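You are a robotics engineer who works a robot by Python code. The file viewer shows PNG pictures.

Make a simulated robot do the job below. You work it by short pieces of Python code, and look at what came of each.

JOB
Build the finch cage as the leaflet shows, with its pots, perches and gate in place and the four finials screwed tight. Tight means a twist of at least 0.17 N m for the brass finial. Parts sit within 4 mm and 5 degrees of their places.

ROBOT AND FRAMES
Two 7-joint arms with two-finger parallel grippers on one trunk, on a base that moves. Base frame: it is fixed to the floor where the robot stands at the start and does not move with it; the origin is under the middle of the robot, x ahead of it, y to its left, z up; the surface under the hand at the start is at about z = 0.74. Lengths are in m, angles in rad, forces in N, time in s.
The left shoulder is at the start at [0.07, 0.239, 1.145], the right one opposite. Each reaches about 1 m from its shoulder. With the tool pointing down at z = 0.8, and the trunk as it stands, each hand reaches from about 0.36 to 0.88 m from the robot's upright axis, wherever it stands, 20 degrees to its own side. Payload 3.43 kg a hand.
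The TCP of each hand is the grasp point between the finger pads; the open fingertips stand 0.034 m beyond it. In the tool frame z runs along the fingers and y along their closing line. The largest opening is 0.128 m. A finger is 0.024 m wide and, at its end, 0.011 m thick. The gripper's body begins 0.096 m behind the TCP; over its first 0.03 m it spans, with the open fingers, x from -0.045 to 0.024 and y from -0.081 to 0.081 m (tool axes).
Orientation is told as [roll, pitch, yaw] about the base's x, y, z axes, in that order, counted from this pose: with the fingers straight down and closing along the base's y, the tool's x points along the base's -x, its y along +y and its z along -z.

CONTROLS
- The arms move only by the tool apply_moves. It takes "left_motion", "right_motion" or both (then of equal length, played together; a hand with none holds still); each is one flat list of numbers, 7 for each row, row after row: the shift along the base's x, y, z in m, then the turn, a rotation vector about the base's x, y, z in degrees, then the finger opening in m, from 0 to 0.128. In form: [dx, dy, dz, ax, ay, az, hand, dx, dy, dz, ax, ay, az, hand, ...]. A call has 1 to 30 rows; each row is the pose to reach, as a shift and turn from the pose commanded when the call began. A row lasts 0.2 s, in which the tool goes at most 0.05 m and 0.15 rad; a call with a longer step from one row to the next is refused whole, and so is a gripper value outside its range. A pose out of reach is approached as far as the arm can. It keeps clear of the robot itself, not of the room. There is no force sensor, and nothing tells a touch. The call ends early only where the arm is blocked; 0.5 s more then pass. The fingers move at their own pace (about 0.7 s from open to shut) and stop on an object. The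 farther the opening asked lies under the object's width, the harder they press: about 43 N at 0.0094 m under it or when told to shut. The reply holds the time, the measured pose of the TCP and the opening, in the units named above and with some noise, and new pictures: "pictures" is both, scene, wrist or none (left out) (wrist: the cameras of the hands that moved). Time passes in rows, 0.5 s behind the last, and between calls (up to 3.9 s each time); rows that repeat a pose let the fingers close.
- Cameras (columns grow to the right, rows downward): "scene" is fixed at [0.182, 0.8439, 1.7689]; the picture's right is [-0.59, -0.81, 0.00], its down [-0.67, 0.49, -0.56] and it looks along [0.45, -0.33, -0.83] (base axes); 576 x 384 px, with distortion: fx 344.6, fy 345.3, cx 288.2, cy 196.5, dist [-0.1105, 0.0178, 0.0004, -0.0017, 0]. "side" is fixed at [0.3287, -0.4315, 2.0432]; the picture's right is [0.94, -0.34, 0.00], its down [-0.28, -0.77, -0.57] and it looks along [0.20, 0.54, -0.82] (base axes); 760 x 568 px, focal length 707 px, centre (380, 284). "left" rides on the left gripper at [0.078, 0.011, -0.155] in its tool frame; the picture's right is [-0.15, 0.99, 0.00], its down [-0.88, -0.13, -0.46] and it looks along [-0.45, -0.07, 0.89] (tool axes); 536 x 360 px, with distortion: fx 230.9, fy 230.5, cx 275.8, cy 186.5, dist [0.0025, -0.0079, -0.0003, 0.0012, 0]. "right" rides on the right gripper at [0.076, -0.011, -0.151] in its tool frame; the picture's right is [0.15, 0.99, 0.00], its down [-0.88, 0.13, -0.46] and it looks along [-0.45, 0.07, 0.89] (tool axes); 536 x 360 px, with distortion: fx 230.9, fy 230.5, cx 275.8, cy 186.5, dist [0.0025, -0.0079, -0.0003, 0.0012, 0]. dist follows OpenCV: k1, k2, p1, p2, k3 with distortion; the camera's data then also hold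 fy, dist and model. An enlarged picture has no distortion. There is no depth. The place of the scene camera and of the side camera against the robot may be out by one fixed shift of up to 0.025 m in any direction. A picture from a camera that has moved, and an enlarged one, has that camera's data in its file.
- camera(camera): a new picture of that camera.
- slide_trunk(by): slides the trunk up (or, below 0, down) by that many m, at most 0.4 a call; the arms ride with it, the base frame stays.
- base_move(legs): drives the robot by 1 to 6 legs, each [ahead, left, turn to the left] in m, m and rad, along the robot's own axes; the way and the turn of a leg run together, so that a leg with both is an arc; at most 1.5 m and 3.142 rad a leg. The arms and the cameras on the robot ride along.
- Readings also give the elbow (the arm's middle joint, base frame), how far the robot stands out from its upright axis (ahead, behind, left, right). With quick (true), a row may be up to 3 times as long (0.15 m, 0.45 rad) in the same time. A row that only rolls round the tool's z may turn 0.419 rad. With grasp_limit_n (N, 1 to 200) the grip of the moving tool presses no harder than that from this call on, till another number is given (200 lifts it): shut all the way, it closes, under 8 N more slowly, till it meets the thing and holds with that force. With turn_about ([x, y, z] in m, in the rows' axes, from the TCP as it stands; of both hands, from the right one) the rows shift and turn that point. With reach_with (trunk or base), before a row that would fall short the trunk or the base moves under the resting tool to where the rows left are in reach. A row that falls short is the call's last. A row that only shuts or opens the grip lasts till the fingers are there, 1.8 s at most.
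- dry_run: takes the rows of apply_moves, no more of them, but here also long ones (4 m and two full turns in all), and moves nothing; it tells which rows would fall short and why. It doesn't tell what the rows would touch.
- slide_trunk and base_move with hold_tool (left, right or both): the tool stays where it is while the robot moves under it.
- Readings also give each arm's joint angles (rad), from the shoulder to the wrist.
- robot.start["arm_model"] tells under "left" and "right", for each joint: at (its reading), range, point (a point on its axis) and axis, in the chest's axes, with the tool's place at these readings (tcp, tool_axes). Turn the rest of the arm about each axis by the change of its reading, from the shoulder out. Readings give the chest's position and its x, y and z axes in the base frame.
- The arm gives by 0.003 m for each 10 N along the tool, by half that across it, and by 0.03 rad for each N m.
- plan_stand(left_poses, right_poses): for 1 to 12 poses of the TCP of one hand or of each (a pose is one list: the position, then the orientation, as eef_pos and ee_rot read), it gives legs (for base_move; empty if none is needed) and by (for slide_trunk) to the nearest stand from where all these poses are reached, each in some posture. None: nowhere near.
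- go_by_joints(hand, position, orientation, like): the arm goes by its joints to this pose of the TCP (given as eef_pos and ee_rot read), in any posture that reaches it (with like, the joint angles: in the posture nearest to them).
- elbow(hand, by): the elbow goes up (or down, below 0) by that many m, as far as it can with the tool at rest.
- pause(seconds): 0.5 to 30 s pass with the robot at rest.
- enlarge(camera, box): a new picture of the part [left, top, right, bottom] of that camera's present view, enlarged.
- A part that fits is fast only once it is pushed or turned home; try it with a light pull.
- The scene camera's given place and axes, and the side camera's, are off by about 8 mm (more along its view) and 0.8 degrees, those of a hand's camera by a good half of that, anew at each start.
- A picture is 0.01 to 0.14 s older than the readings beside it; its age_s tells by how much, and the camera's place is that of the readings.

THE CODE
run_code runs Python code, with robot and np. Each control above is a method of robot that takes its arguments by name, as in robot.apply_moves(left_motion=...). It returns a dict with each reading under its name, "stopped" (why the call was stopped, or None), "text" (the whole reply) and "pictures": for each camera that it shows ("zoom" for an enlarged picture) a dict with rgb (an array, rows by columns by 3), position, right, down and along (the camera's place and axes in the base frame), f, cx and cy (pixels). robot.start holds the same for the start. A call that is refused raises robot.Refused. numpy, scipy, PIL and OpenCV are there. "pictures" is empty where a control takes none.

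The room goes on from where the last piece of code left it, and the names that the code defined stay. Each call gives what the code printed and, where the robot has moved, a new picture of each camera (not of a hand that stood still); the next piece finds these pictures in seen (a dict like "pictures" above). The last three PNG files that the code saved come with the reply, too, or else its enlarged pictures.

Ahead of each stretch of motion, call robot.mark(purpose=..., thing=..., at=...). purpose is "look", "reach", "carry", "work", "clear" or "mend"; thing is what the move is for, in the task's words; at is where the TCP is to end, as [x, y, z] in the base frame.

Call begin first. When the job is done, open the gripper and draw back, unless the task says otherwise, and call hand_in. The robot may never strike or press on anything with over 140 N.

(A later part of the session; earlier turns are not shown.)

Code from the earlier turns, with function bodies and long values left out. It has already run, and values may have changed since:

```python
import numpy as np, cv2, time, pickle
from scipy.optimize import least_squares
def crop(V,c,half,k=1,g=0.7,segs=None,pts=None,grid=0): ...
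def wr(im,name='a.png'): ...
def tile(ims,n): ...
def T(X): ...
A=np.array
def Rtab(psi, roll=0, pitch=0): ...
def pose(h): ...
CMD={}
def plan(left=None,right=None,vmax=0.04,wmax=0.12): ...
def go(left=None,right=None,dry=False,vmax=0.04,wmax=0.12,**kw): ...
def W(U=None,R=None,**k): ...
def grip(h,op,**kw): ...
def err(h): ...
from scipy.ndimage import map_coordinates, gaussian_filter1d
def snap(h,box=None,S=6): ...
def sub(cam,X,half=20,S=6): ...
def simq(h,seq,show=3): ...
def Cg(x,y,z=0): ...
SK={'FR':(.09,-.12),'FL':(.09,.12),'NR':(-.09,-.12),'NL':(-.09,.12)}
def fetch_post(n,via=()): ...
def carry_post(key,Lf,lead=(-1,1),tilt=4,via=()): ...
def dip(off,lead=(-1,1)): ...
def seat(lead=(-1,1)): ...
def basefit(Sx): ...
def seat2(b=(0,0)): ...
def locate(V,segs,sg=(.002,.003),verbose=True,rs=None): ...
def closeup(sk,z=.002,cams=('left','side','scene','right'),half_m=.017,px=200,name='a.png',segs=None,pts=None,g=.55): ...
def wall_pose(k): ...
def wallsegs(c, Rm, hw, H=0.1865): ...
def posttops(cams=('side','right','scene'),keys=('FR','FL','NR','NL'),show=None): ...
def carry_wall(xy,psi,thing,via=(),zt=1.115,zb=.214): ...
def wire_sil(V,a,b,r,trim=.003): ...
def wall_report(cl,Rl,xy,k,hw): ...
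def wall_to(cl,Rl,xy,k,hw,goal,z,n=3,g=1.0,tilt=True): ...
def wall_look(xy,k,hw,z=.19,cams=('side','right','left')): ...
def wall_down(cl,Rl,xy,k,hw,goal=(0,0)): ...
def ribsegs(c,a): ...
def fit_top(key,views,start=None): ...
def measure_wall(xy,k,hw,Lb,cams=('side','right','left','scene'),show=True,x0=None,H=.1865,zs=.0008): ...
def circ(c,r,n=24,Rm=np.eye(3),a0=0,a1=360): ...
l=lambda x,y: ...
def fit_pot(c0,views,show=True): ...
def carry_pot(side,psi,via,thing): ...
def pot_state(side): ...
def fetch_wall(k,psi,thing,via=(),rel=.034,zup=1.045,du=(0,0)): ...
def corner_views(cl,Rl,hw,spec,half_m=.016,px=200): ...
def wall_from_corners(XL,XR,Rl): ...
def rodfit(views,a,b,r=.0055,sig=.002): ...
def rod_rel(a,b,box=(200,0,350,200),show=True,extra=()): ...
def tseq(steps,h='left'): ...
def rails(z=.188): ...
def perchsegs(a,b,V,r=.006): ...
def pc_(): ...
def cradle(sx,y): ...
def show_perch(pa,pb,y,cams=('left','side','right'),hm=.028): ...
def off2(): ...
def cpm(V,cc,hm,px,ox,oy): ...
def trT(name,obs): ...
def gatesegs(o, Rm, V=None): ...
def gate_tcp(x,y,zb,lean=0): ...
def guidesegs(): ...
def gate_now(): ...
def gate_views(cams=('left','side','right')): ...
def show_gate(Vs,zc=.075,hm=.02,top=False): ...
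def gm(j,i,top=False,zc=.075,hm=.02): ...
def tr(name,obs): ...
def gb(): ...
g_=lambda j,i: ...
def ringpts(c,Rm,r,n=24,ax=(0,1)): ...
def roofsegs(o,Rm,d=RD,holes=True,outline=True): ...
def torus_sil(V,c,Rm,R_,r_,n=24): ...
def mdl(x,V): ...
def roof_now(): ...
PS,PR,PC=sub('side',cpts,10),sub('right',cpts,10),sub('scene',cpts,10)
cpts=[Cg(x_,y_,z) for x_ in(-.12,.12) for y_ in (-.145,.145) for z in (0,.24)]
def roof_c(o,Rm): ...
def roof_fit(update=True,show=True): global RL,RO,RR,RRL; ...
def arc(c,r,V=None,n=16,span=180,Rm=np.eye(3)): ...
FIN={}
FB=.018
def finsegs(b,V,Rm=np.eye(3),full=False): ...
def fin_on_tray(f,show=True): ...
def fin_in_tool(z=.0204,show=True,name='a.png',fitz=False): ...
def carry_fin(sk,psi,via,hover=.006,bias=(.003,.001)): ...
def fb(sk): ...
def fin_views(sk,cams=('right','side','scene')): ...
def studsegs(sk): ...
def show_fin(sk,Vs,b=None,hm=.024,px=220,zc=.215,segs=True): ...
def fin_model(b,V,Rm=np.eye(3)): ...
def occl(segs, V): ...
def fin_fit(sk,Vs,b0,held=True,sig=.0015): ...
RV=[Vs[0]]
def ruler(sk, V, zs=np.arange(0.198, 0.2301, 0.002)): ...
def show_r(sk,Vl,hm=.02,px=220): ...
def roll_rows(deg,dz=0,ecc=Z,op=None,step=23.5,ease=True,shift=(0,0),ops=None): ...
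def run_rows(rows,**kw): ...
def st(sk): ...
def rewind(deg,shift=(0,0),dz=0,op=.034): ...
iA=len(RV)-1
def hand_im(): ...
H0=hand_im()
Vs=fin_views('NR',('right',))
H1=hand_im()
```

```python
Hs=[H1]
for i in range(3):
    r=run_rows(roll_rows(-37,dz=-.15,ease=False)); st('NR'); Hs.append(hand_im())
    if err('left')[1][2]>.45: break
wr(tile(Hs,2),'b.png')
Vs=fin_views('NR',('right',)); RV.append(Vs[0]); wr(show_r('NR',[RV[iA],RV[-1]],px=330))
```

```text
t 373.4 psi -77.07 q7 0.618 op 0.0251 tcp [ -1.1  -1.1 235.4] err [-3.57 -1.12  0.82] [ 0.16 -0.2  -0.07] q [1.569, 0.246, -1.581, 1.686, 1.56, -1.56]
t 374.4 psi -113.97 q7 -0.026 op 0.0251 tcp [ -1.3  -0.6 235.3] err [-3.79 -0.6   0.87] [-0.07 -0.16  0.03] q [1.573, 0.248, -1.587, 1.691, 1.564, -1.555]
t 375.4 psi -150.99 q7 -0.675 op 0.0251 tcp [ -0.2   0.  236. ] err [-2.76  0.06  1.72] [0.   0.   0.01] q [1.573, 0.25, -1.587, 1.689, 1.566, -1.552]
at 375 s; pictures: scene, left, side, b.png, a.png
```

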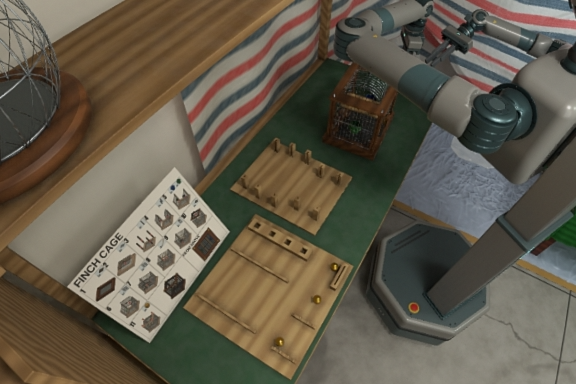

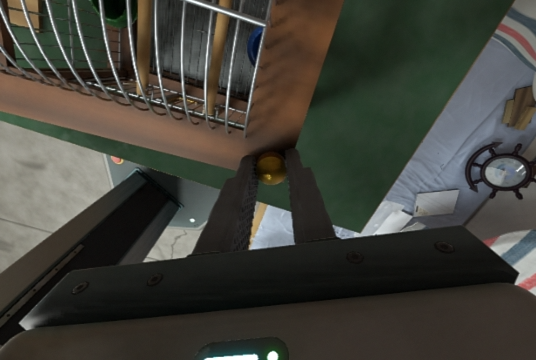

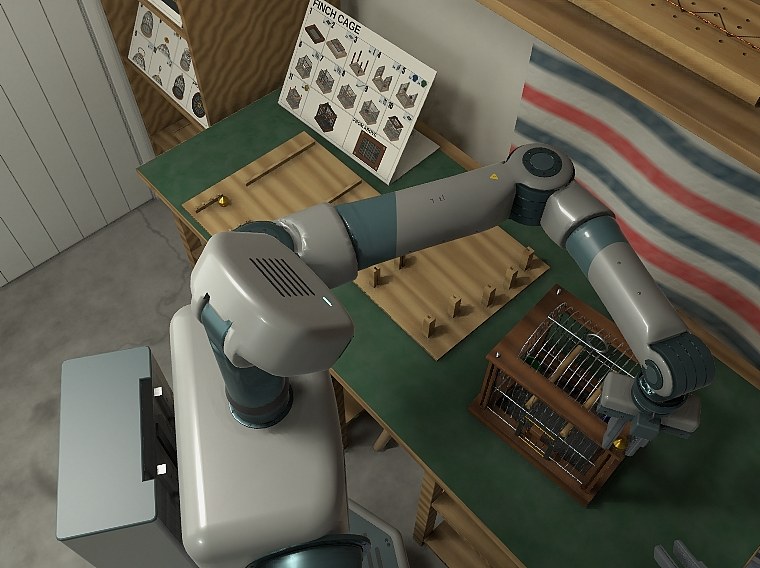

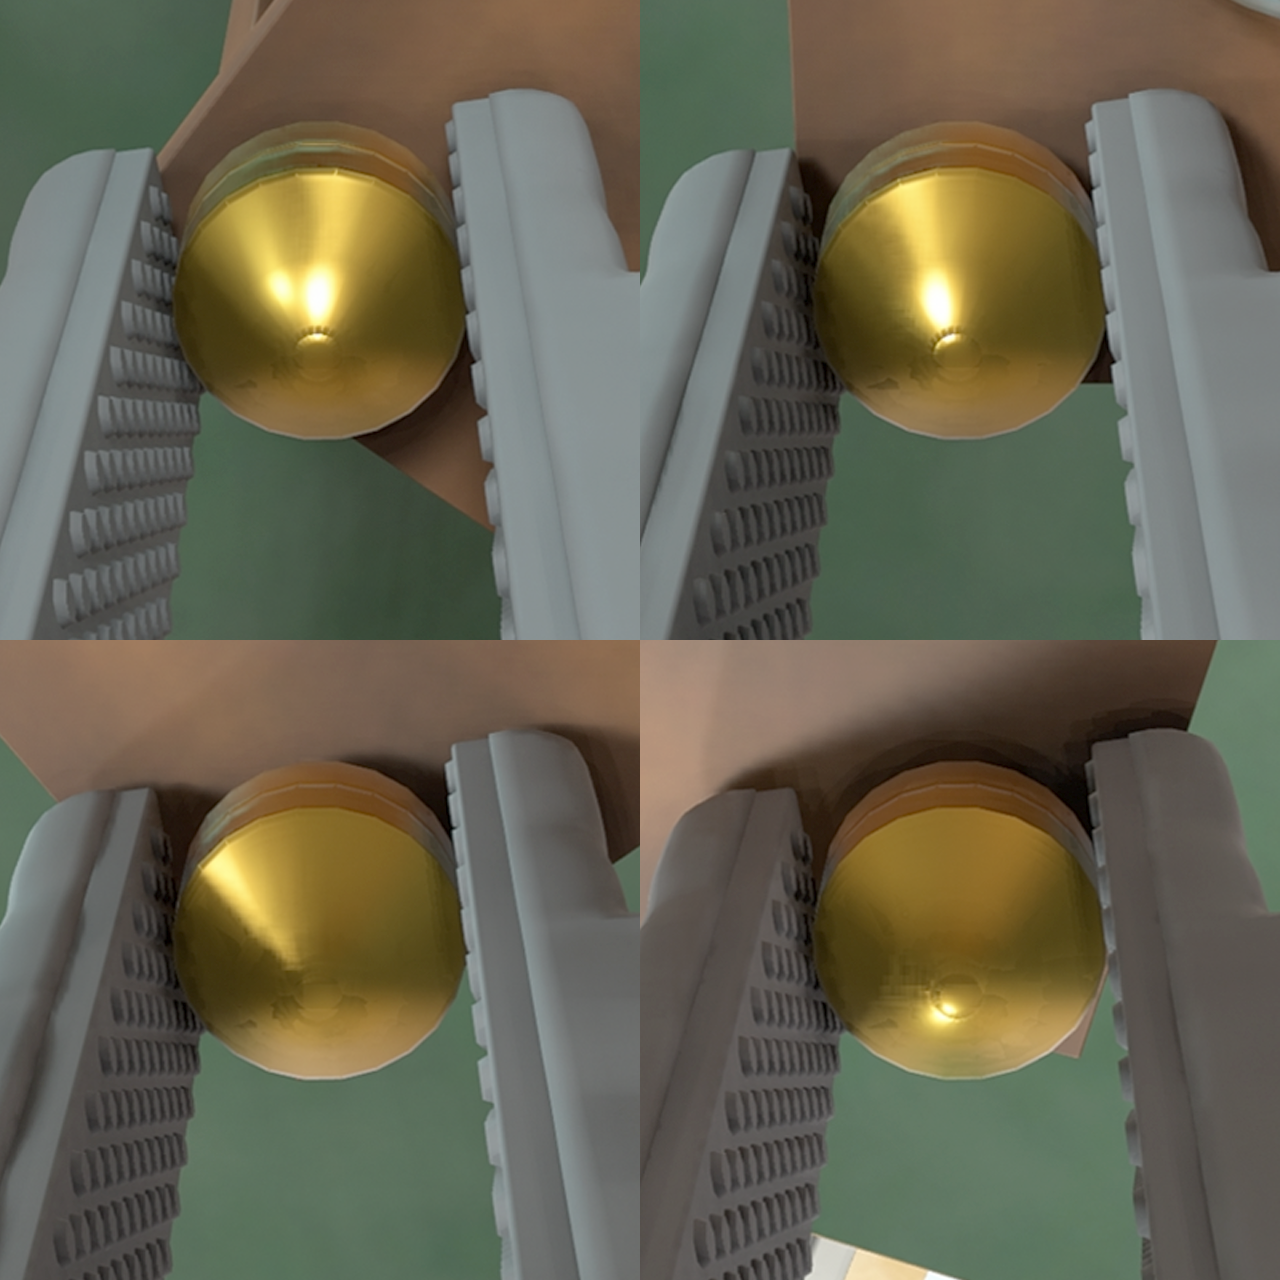

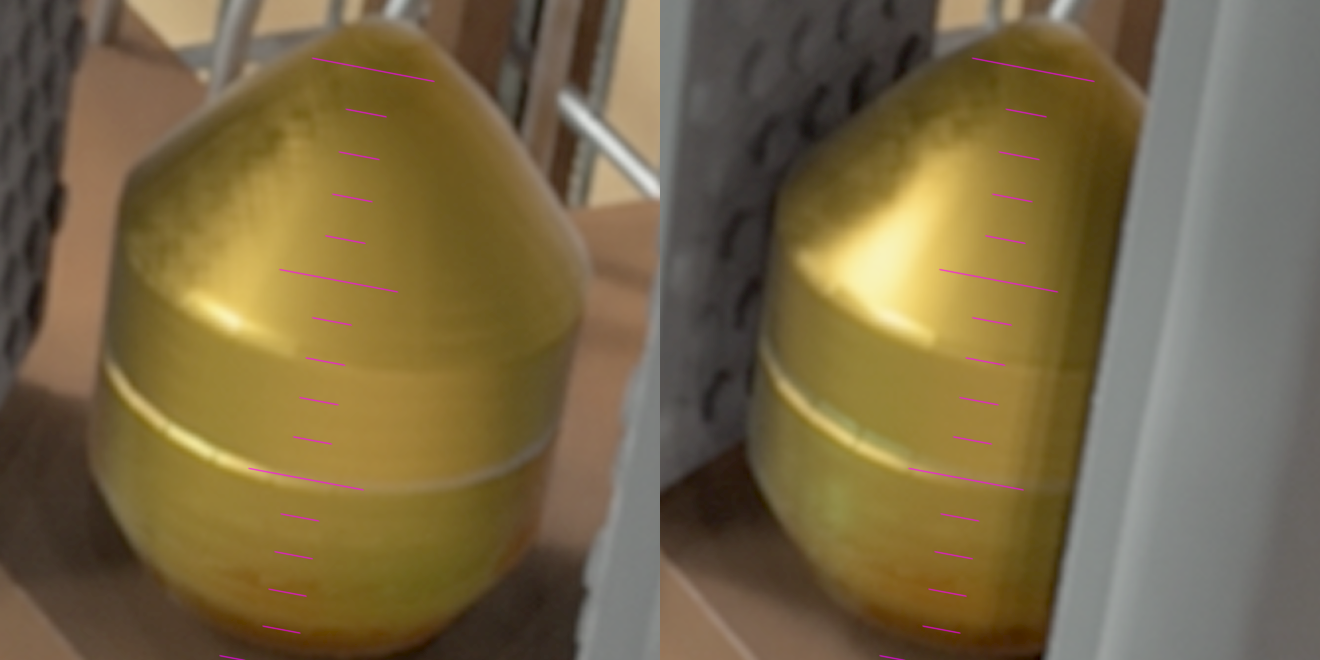

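```python
Hs=[Hs[-1]]
for i in range(3):
    r=run_rows(roll_rows(-37,dz=-.1,ease=False)); st('NR'); Hs.append(hand_im())
    if err('left')[1][2]>.45: break
wr(tile(Hs,2),'b.png')
Vs=fin_views('NR',('right',)); RV.append(Vs[0]); wr(show_r('NR',[RV[iA-1],RV[-1]],px=330))
```

```text
t 376.4 psi 171.94 q7 -1.325 op 0.0251 tcp [  0.1  -0.2 235.9] err [-2.39 -0.09  1.72] [-0.05  0.06 -0.06] q [1.573, 0.25, -1.588, 1.686, 1.569, -1.55]
t 377.4 psi 135.03 q7 -1.969 op 0.0251 tcp [ -0.4  -0.3 235.8] err [-2.91 -0.31  1.72] [0.08 0.   0.03] q [1.574, 0.248, -1.59, 1.684, 1.569, -1.552]
t 378.4 psi 97.96 q7 -2.613 op 0.0251 tcp [ -1.5  -1.1 235.9] err [-3.92 -1.19  1.92] [ 0.25 -0.14 -0.04] q [1.573, 0.246, -1.59, 1.684, 1.566, -1.553]
at 378 s; pictures: scene, left, side, b.png, a.png
```

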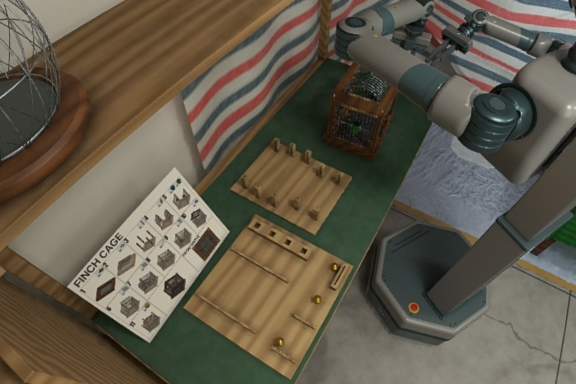

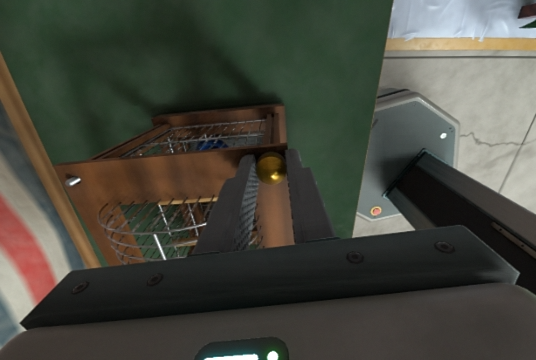

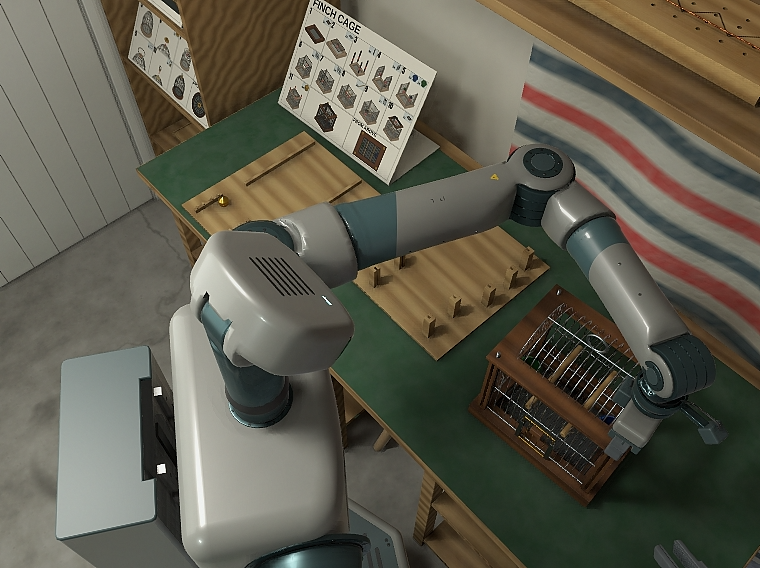

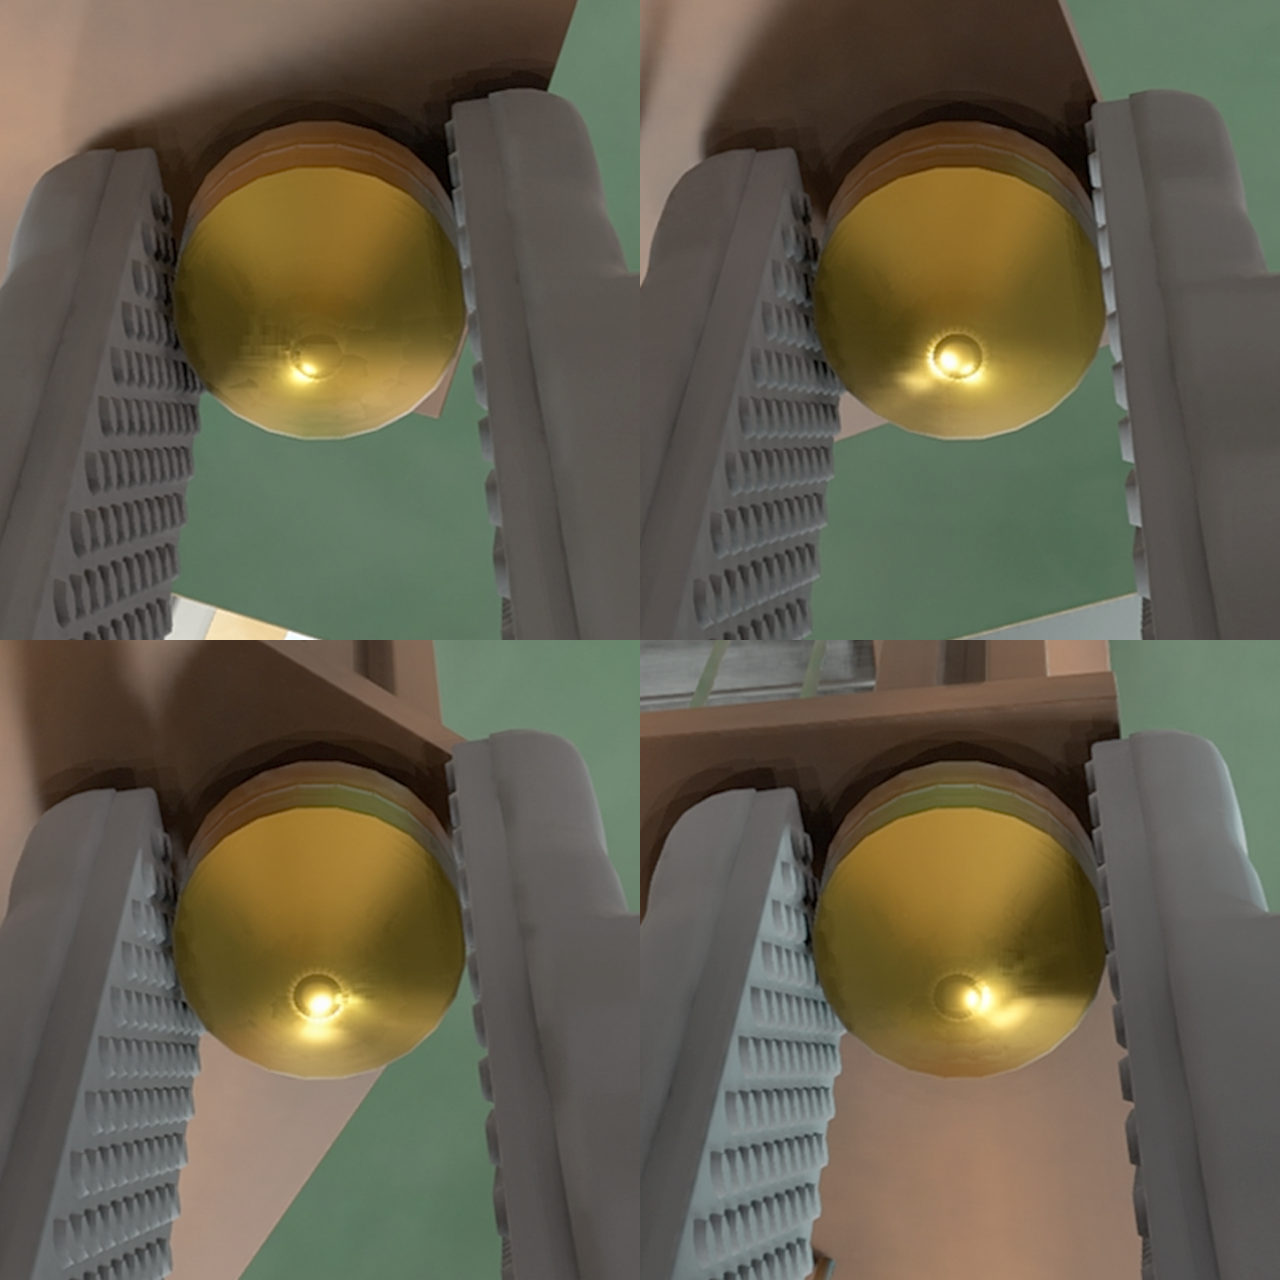

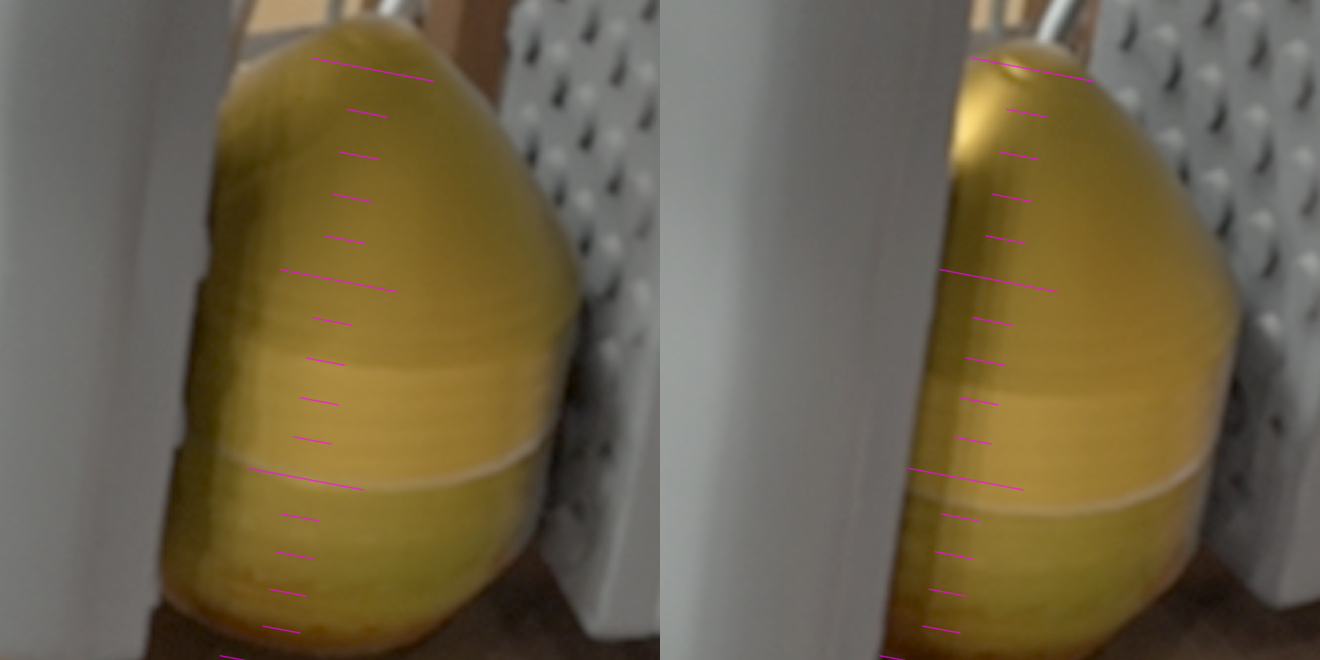

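```python
r=rewind(312,dz=1.2); st('NR')
Vs=fin_views('NR',('right','side')); RV.append(Vs[0])
def show_r(sk,Vl,hm=.02,px=220,zc=.207):
    ims=[]
    for V in Vl:
        cc=Cg(*SK[sk],zc); k=np.linalg.norm(cc-V.pose()[0])/V.f; half=hm/k
        ims.append(crop(V,V.proj(cc)[0],half,px/half,g=.5,segs=ruler(sk,V)))
    return tile(ims,min(3,len(ims)))
wr(show_r('NR',[RV[iA],RV[-1]],px=330,hm=.026))
loc,im=fin_in_tool(z=pose('left')[0][2]-Cg(0,0,.198+FB-.001)[2],name='b.png')
```

```text
t 382.7 psi 50.24 q7 2.829 op 0.0338 tcp [  0.1   0.1 235.7] err [-2.41  0.13  0.52] [0.32 0.03 0.24] q [1.562, 0.246, -1.571, 1.681, 1.562, -1.571]
cone base in tool [ 0.39  0.24 20.74]
at 383 s; pictures: scene, left, side, a.png, b.png
```

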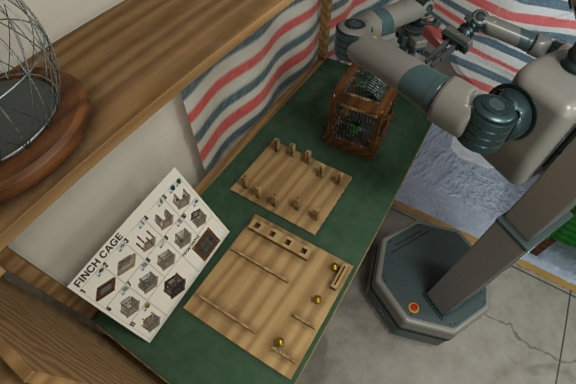

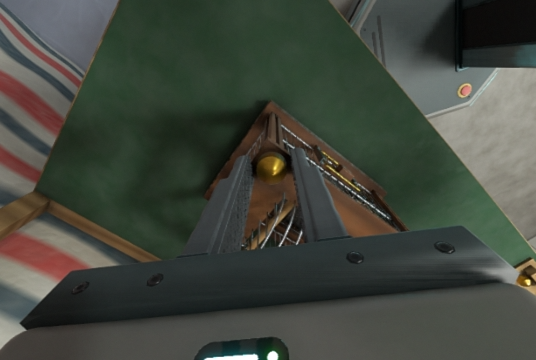

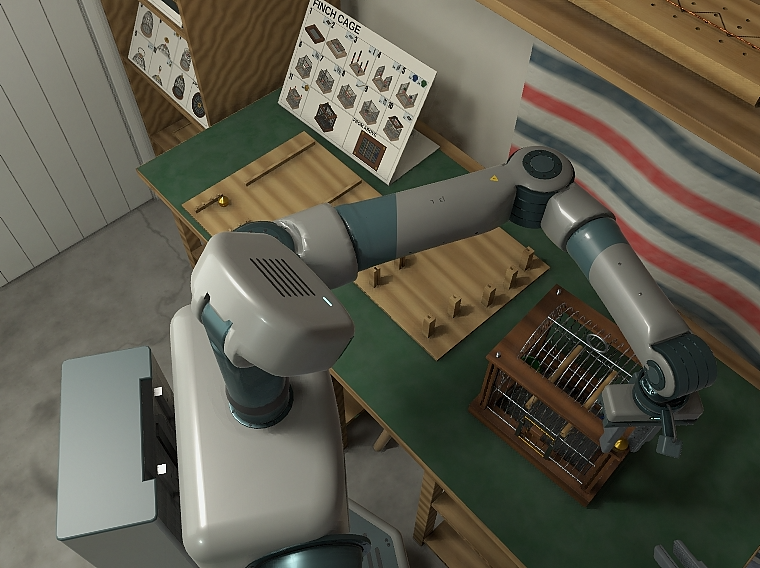

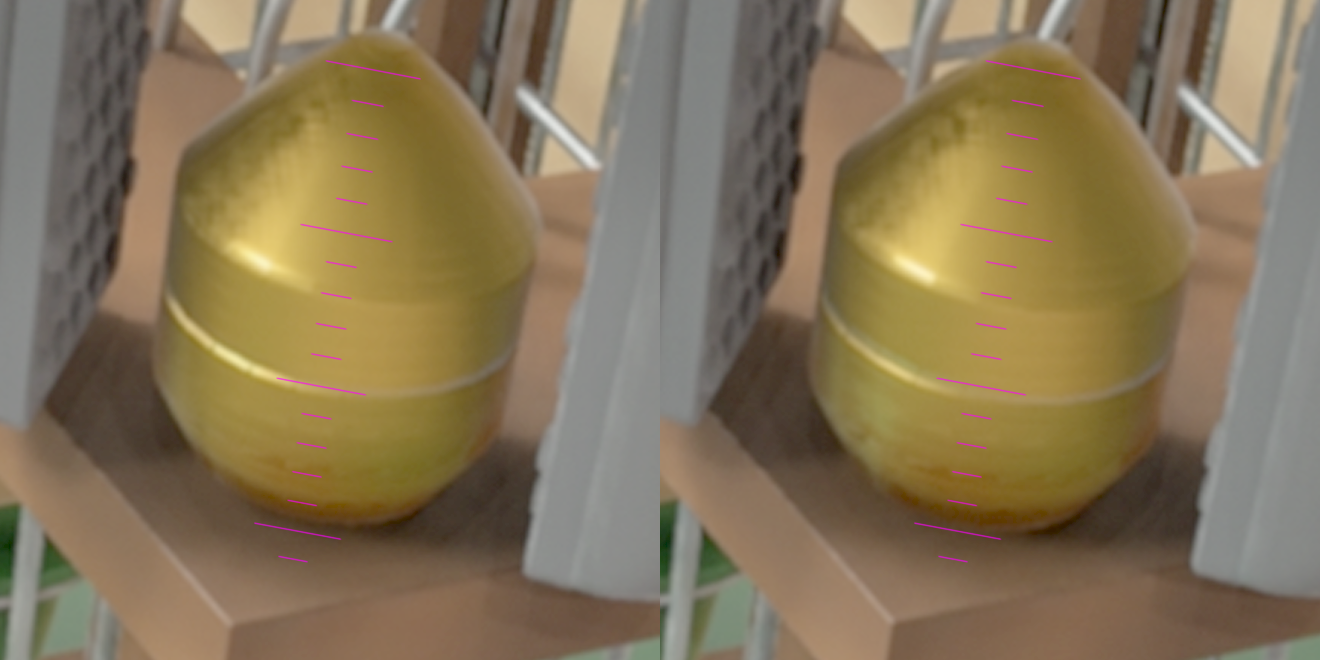

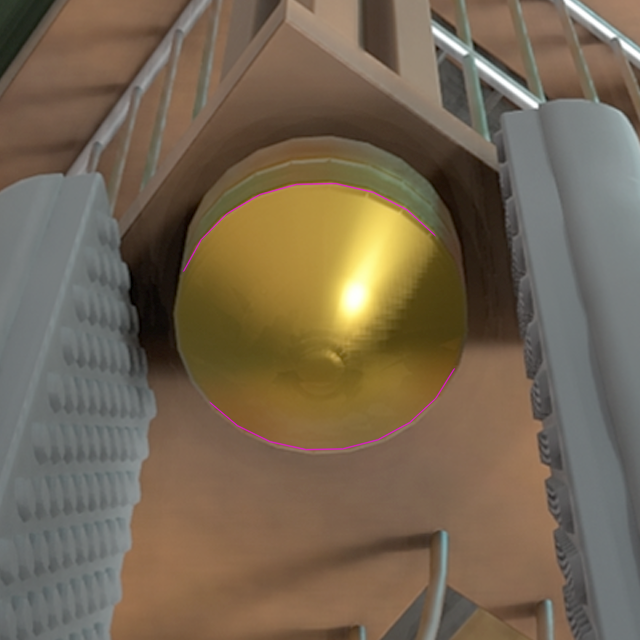

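```python
r=grip('left',0.0,grasp_limit_n=22); st('NR'); Hs=[hand_im()]; turned=0
for i in range(6):
    r=run_rows(roll_rows(-52,dz=-.2,ease=False)); turned+=52; st('NR'); Hs.append(hand_im())
    if err('left')[1][2]>.4: break
print(turned); wr(tile(Hs[-4:],2),'b.png')
Vs=fin_views('NR',('right',)); RV.append(Vs[0]); wr(show_r('NR',RV[-2:],px=330,hm=.026))
```

```text
t 383.4 psi 50.24 q7 2.829 op 0.0250 tcp [  0.4   0.1 235.8] err [-2.18  0.15  0.62] [0.32 0.03 0.24] q [1.564, 0.244, -1.571, 1.681, 1.562, -1.573]
t 384.6 psi -2.02 q7 1.922 op 0.0250 tcp [ -2.   -1.  237.3] err [-4.42 -1.09  2.32] [ 0.28 -0.12 -0.02] q [1.567, 0.243, -1.574, 1.679, 1.564, -1.571]
t 385.7 psi -53.87 q7 1.021 op 0.0250 tcp [ -1.   -2.3 236. ] err [-3.39 -2.27  1.22] [ 0.19 -0.07  0.13] q [1.564, 0.246, -1.573, 1.686, 1.557, -1.569]
t 387.1 psi -105.89 q7 0.108 op 0.0245 tcp [ -1.   -3.  235.4] err [-3.25 -2.98  0.82] [0.14 0.08 0.11] q [1.564, 0.244, -1.573, 1.681, 1.56, -1.569]
t 388.6 psi -158.03 q7 -0.796 op 0.0250 tcp [ -1.7  -0.8 235.3] err [-4.12 -0.89  0.92] [-0.04 -0.2  -0.03] q [1.571, 0.244, -1.583, 1.686, 1.562, -1.559]
t 390.4 psi 149.99 q7 -1.707 op 0.0253 tcp [  0.6  -0.8 235.3] err [-1.86 -0.63  1.12] [-0.01 -0.13 -0.01] q [1.564, 0.248, -1.578, 1.688, 1.559, -1.56]
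t 391.5 psi 98.02 q7 -2.616 op 0.0246 tcp [  0.   -1.7 236. ] err [-2.37 -1.61  2.02] [0.15 0.14 0.02] q [1.573, 0.246, -1.588, 1.682, 1.569, -1.553]
312
at 392 s; pictures: scene, left, side, b.png, a.png
```

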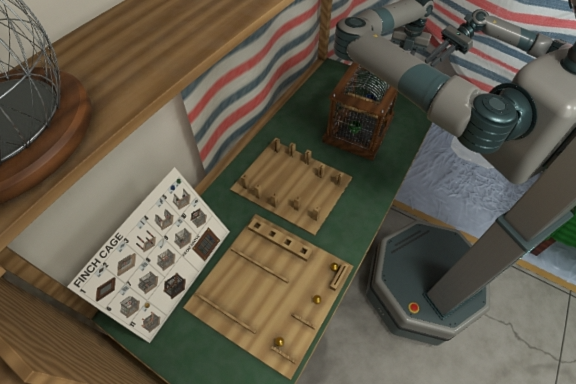

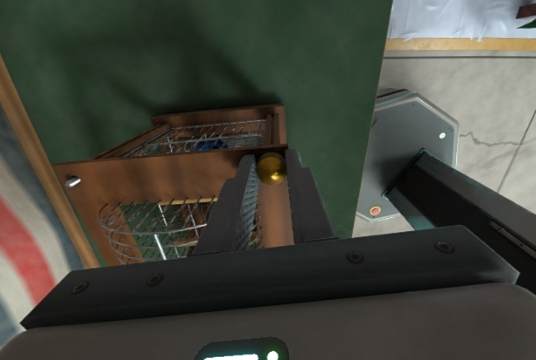

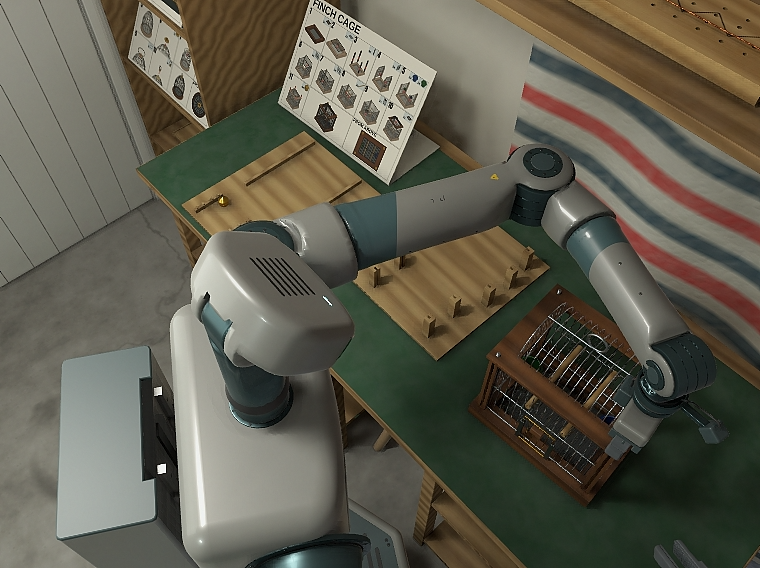

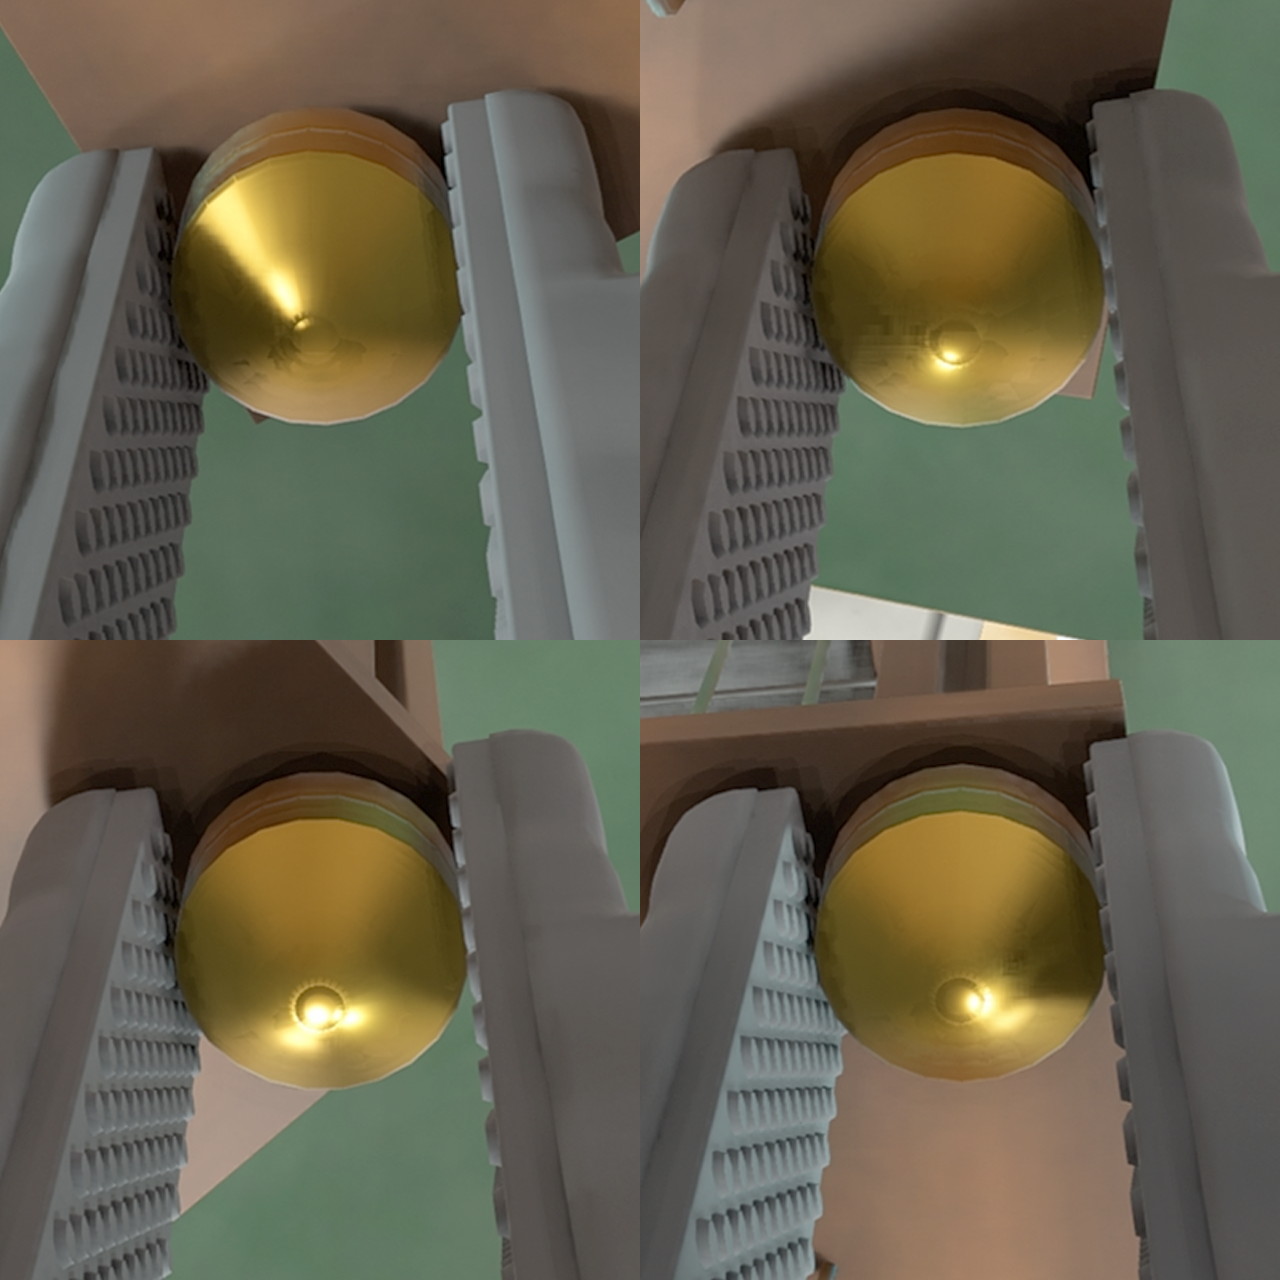

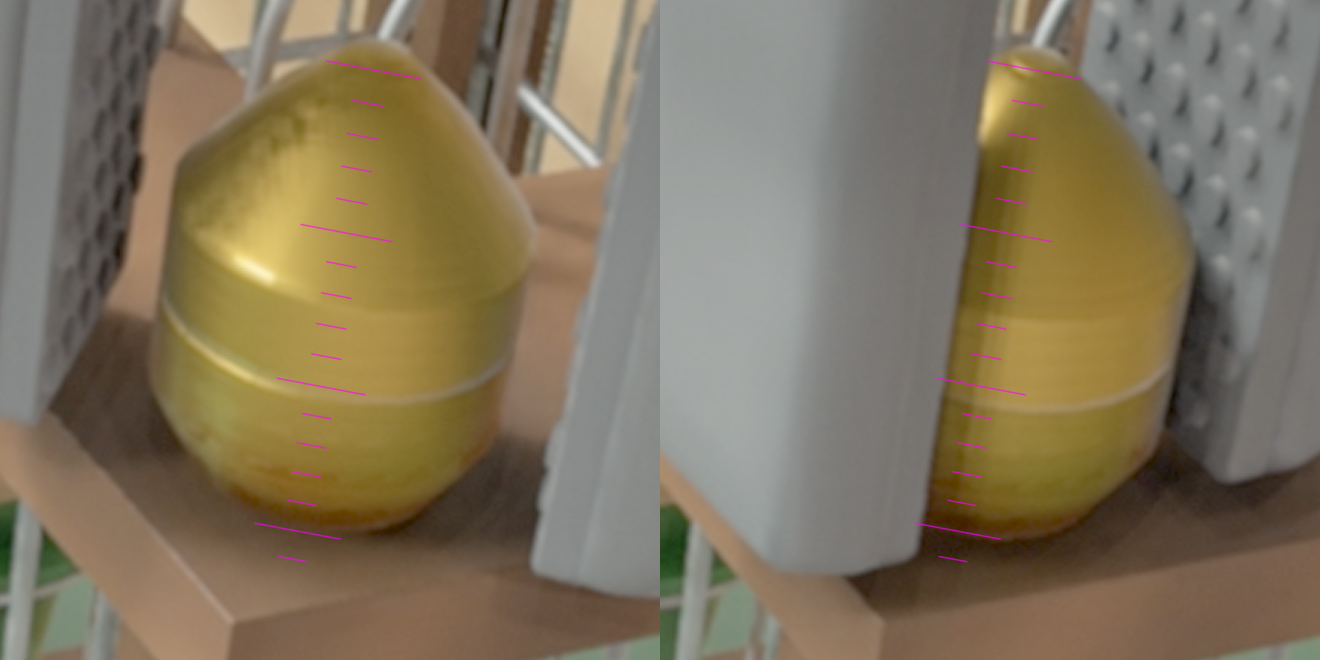

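```python
def facet_phase(im,verbose=False):
    # phase of the 24 facets from the outline of the cone's base in a hand_im crop
    g=cv2.GaussianBlur(im.astype(np.float32),(0,0),1.2); c=A([319.,303.]); a,b=146.,135.
    th=np.radians(np.r_[np.arange(35,146,.75),np.arange(-140,-39,.75)])
    for it,w in enumerate((22,8,5)):
        s=np.arange(-w,w+.01,.25); P=c+np.stack([(a+s[None])*np.cos(th)[:,None],(b+s[None])*np.sin(th)[:,None]],-1)
        pf=cv2.remap(g,P[...,0].astype(np.float32),P[...,1].astype(np.float32),cv2.INTER_LINEAR)
        d=np.linalg.norm(gaussian_filter1d(pf,4,axis=1,order=1),axis=2)
        if it==0:
            lo=th>0; sc=d[lo].mean(0); c=c+[0,s[sc.argmax()]]; continue
        off=s[d.argmax(1)]; M=np.stack([np.cos(th),np.sin(th),np.cos(th)**2,np.sin(th)**2],1)
        k=least_squares(lambda k:np.r_[M@k-off,.3*k[2:]],np.zeros(4),loss='cauchy',f_scale=1).x; c=c+k[:2]; a+=k[2]; b+=k[3]
    out=[]
    for m in (th>0,th<0):
        t=th[m]; o=off[m]; u=(t-t.mean()); Mx=np.stack([np.ones_like(u),u,u**2,u**3,np.cos(24*t),np.sin(24*t)],1)
        k=least_squares(lambda k:Mx@k-o,np.zeros(6),loss='cauchy',f_scale=.5).x; out.append((round(np.degrees(np.arctan2(k[5],k[4]))/24%15,1),round(np.hypot(k[4],k[5]),2)))
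    return out,c.round(1)
for h in Hs: print(facet_phase(h))
wr(tile([cv2.resize(h[90:450,150:490],None,fx=1,fy=1) for h in Hs+[Hs[0]*0]],4),'b.png')
```

```text
([(np.float64(3.8), np.float64(0.53)), (np.float64(3.5), np.float64(0.45))], array([319. , 300.2]))
([(np.float64(3.3), np.float64(0.39)), (np.float64(3.1), np.float64(0.5))], array([320.1, 301.3]))
([(np.float64(4.6), np.float64(0.42)), (np.float64(0.8), np.float64(0.75))], array([323.8, 302.2]))
([(np.float64(11.8), np.float64(0.42)), (np.float64(11.2), np.float64(0.46))], array([317.2, 288. ]))
([(np.float64(13.6), np.float64(0.39)), (np.float64(13.4), np.float64(0.47))], array([317.5, 290.2]))
([(np.float64(6.7), np.float64(0.4)), (np.float64(6.0), np.float64(0.49))], array([322.1, 313.2]))
([(np.float64(0.4), np.float64(0.44)), (np.float64(14.9), np.float64(0.48))], array([321.2, 305.7]))
at 392 s; pictures: b.png
```

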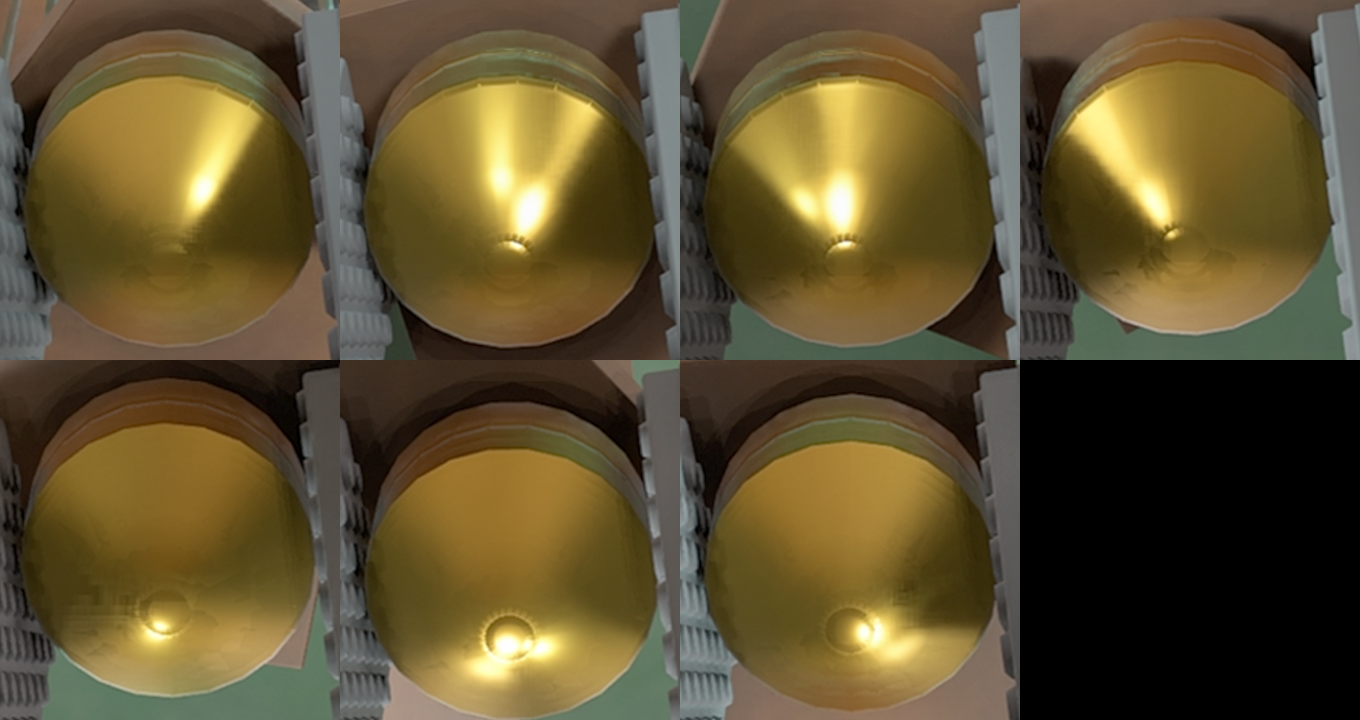

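```python
r=grip('left',0.0,grasp_limit_n=200); st('NR'); Hs=[hand_im()]; print(facet_phase(Hs[-1]))
for d in (-4,-5,-6):
    r=run_rows(roll_rows(d,ease=False)); st('NR'); Hs.append(hand_im()); print(facet_phase(Hs[-1]))
    Sx=sub('side',cpts,8); Sx.d=PS.d.copy(); x=basefit(Sx)
    if abs(np.degrees(x[2]))>.5: break
wr(tile([h[90:450,150:490] for h in Hs],4),'b.png')
```

```text
t 392.0 psi 98.08 q7 -2.616 op 0.0241 tcp [ -0.  -2. 236.] err [-2.39 -1.93  2.02] [0.39 0.11 0.08] q [1.573, 0.244, -1.588, 1.679, 1.571, -1.555]
([(np.float64(14.6), np.float64(0.54)), (np.float64(14.7), np.float64(0.51))], array([321.2, 306. ]))
t 392.7 psi 94.58 q7 -2.677 op 0.0241 tcp [ -0.   -1.8 236. ] err [-2.4  -1.7   2.02] [0.28 0.14 0.58] q [1.571, 0.246, -1.587, 1.681, 1.571, -1.557]
([(np.float64(12.0), np.float64(0.5)), (np.float64(11.7), np.float64(0.42))], array([321.1, 307.4]))
  efit n,med|e|,inl: [('side', 408, 0.2, 0.79)]
base moved [ 0.02 -0.    0.  ] 0.0
t 393.3 psi 89.54 q7 -2.766 op 0.0241 tcp [  0.1  -1.7 236. ] err [-2.27 -1.65  2.02] [0.23 0.11 0.54] q [1.569, 0.248, -1.585, 1.681, 1.567, -1.557]
([(np.float64(6.1), np.float64(0.42)), (np.float64(6.5), np.float64(0.46))], array([320.7, 305.9]))
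  efit n,med|e|,inl: [('side', 417, 0.22, 0.79)]
base moved [ 0.03 -0.04  0.  ] -0.01
t 393.9 psi 83.64 q7 -2.871 op 0.0242 tcp [  0.1  -2.2 236.1] err [-2.24 -2.1   2.12] [0.26 0.26 0.64] q [1.567, 0.246, -1.583, 1.677, 1.567, -1.559]
([(np.float64(4.5), np.float64(0.42)), (np.float64(4.6), np.float64(0.52))], array([322.2, 310.1]))
  efit n,med|e|,inl: [('side', 415, 0.21, 0.82)]
base moved [ 0.03 -0.04  0.  ] -0.01
at 394 s; pictures: scene, left, side, b.png
```

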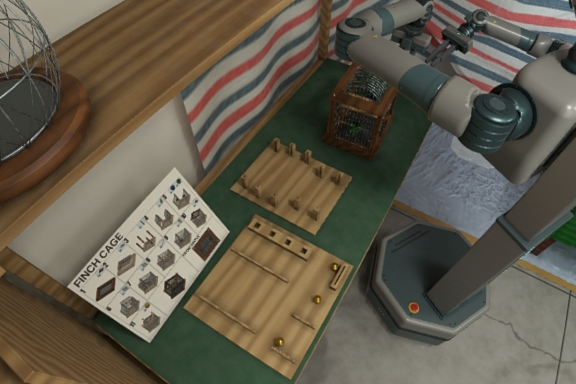

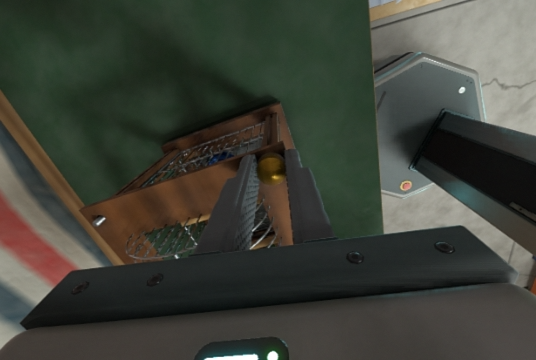

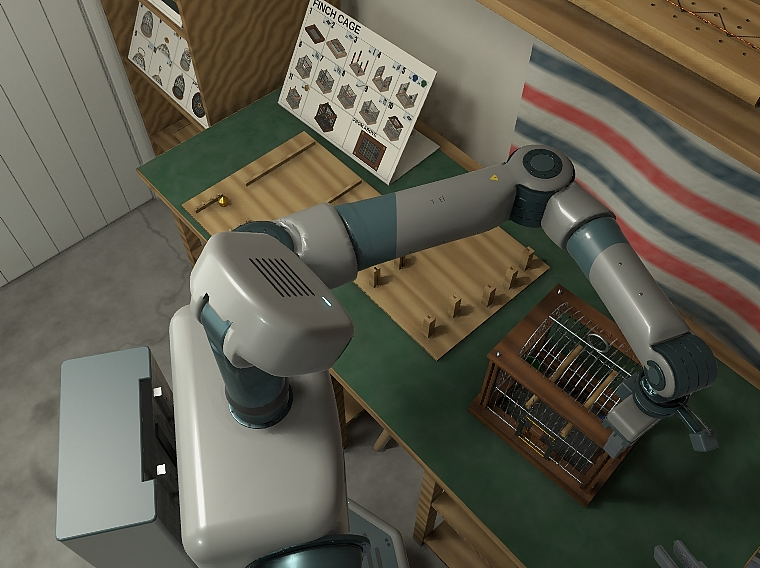

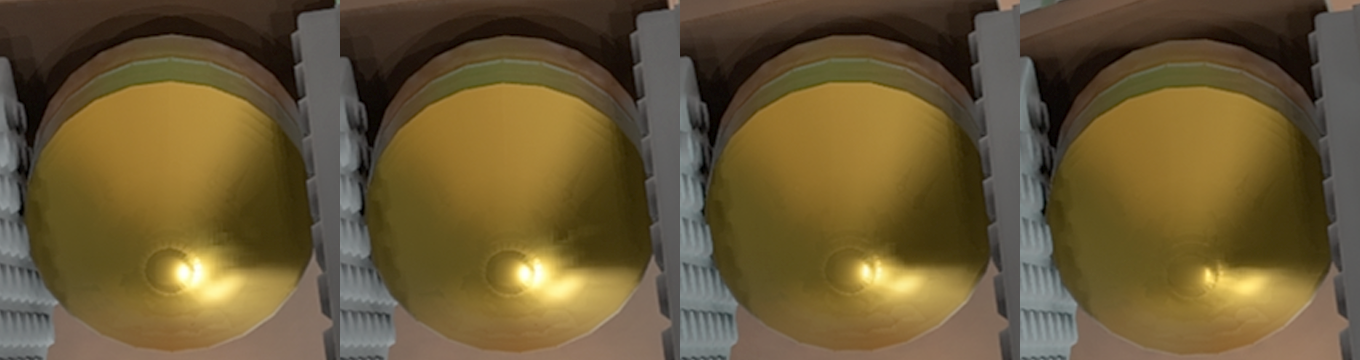

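```python
Up=T(CMD['left'][0])
def gf(f): U=T(FIN[f]); U[2]=.7473+.038; return U
GF=gf('f4')
wp=[W(Up+[0,0,.035],v=.025,r=.012),W([.703,-.43,1.075],Rtab(-260),r=.03),W([.70,-.33,1.075],Rtab(-235),r=.06),W([.765,-.12,1.075],Rtab(-195),r=.08),W([.75,.2,.97],Rtab(-140),op=.038,r=.1),W(GF+[.003,-.02,.10],Rtab(-90),r=.04),W(GF+[.003,.001,.03],v=.025)]
go(left=wp,dry=True,wmax=.14); simq('left',plan(left=wp,wmax=.14)['left'],show=3)
```

```text
34 rows; left hand would fall short: row 15 (row 15: joint 7 at its end (1 is at the shoulder); short by 0.062 m and 4.887 rad; another posture of the arm reaches the last pose; with reach_with the robot looks for a place from which the rows are in reach)
[ 1.6   0.25 -1.6   1.67  1.59 -1.54 -2.9 ] 0.0 [ 0.8  -0.14  1.26] [ 0.71 -0.46  1.25]
[ 1.71  0.34 -1.6   1.8   1.7  -1.55 -2.55] 0.0 [ 0.8  -0.1   1.31] [ 0.7  -0.42  1.31]
[ 1.77  0.55 -1.65  2.04  1.73 -1.51 -2.11] 0.0 [ 0.82 -0.01  1.33] [ 0.7  -0.33  1.31]
[ 1.81  0.84 -1.69  2.2   1.73 -1.52 -1.86] 0.0 [0.8  0.11 1.32] [ 0.73 -0.22  1.31]
[ 1.81  1.15 -1.71  2.28  1.7  -1.57 -1.71] 0.0 [0.75 0.23 1.3 ] [ 0.76 -0.1   1.3 ]
[ 1.72  1.47 -1.68  2.35  1.61 -1.59 -1.62] 0.0 [0.67 0.33 1.26] [0.76 0.01 1.27]
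[ 1.54  1.76 -1.62  2.31  1.53 -1.51 -1.61] 0.0 [0.56 0.4  1.25] [0.75 0.12 1.23]
[ 1.36  1.99 -1.62  2.2   1.5  -1.32 -1.63] 0.0 [0.47 0.43 1.28] [0.73 0.23 1.2 ]
[ 1.24  2.16 -1.71  2.06  1.54 -1.12 -1.67] 0.0 [0.41 0.43 1.32] [0.7  0.34 1.17]
[ 1.21  2.24 -1.85  1.83  1.66 -0.98 -1.75] 0.0 [0.37 0.43 1.33] [0.65 0.44 1.14]
[ 1.31  2.23 -2.02  1.55  1.79 -0.93 -1.86] 0.0 [0.37 0.43 1.3 ] [0.62 0.54 1.11]
[ 1.49  2.19 -2.19  1.4   1.77 -0.91 -1.92] 0.0 [0.38 0.43 1.25] [0.62 0.56 1.05]
at 394 s; pictures: scene, side
```

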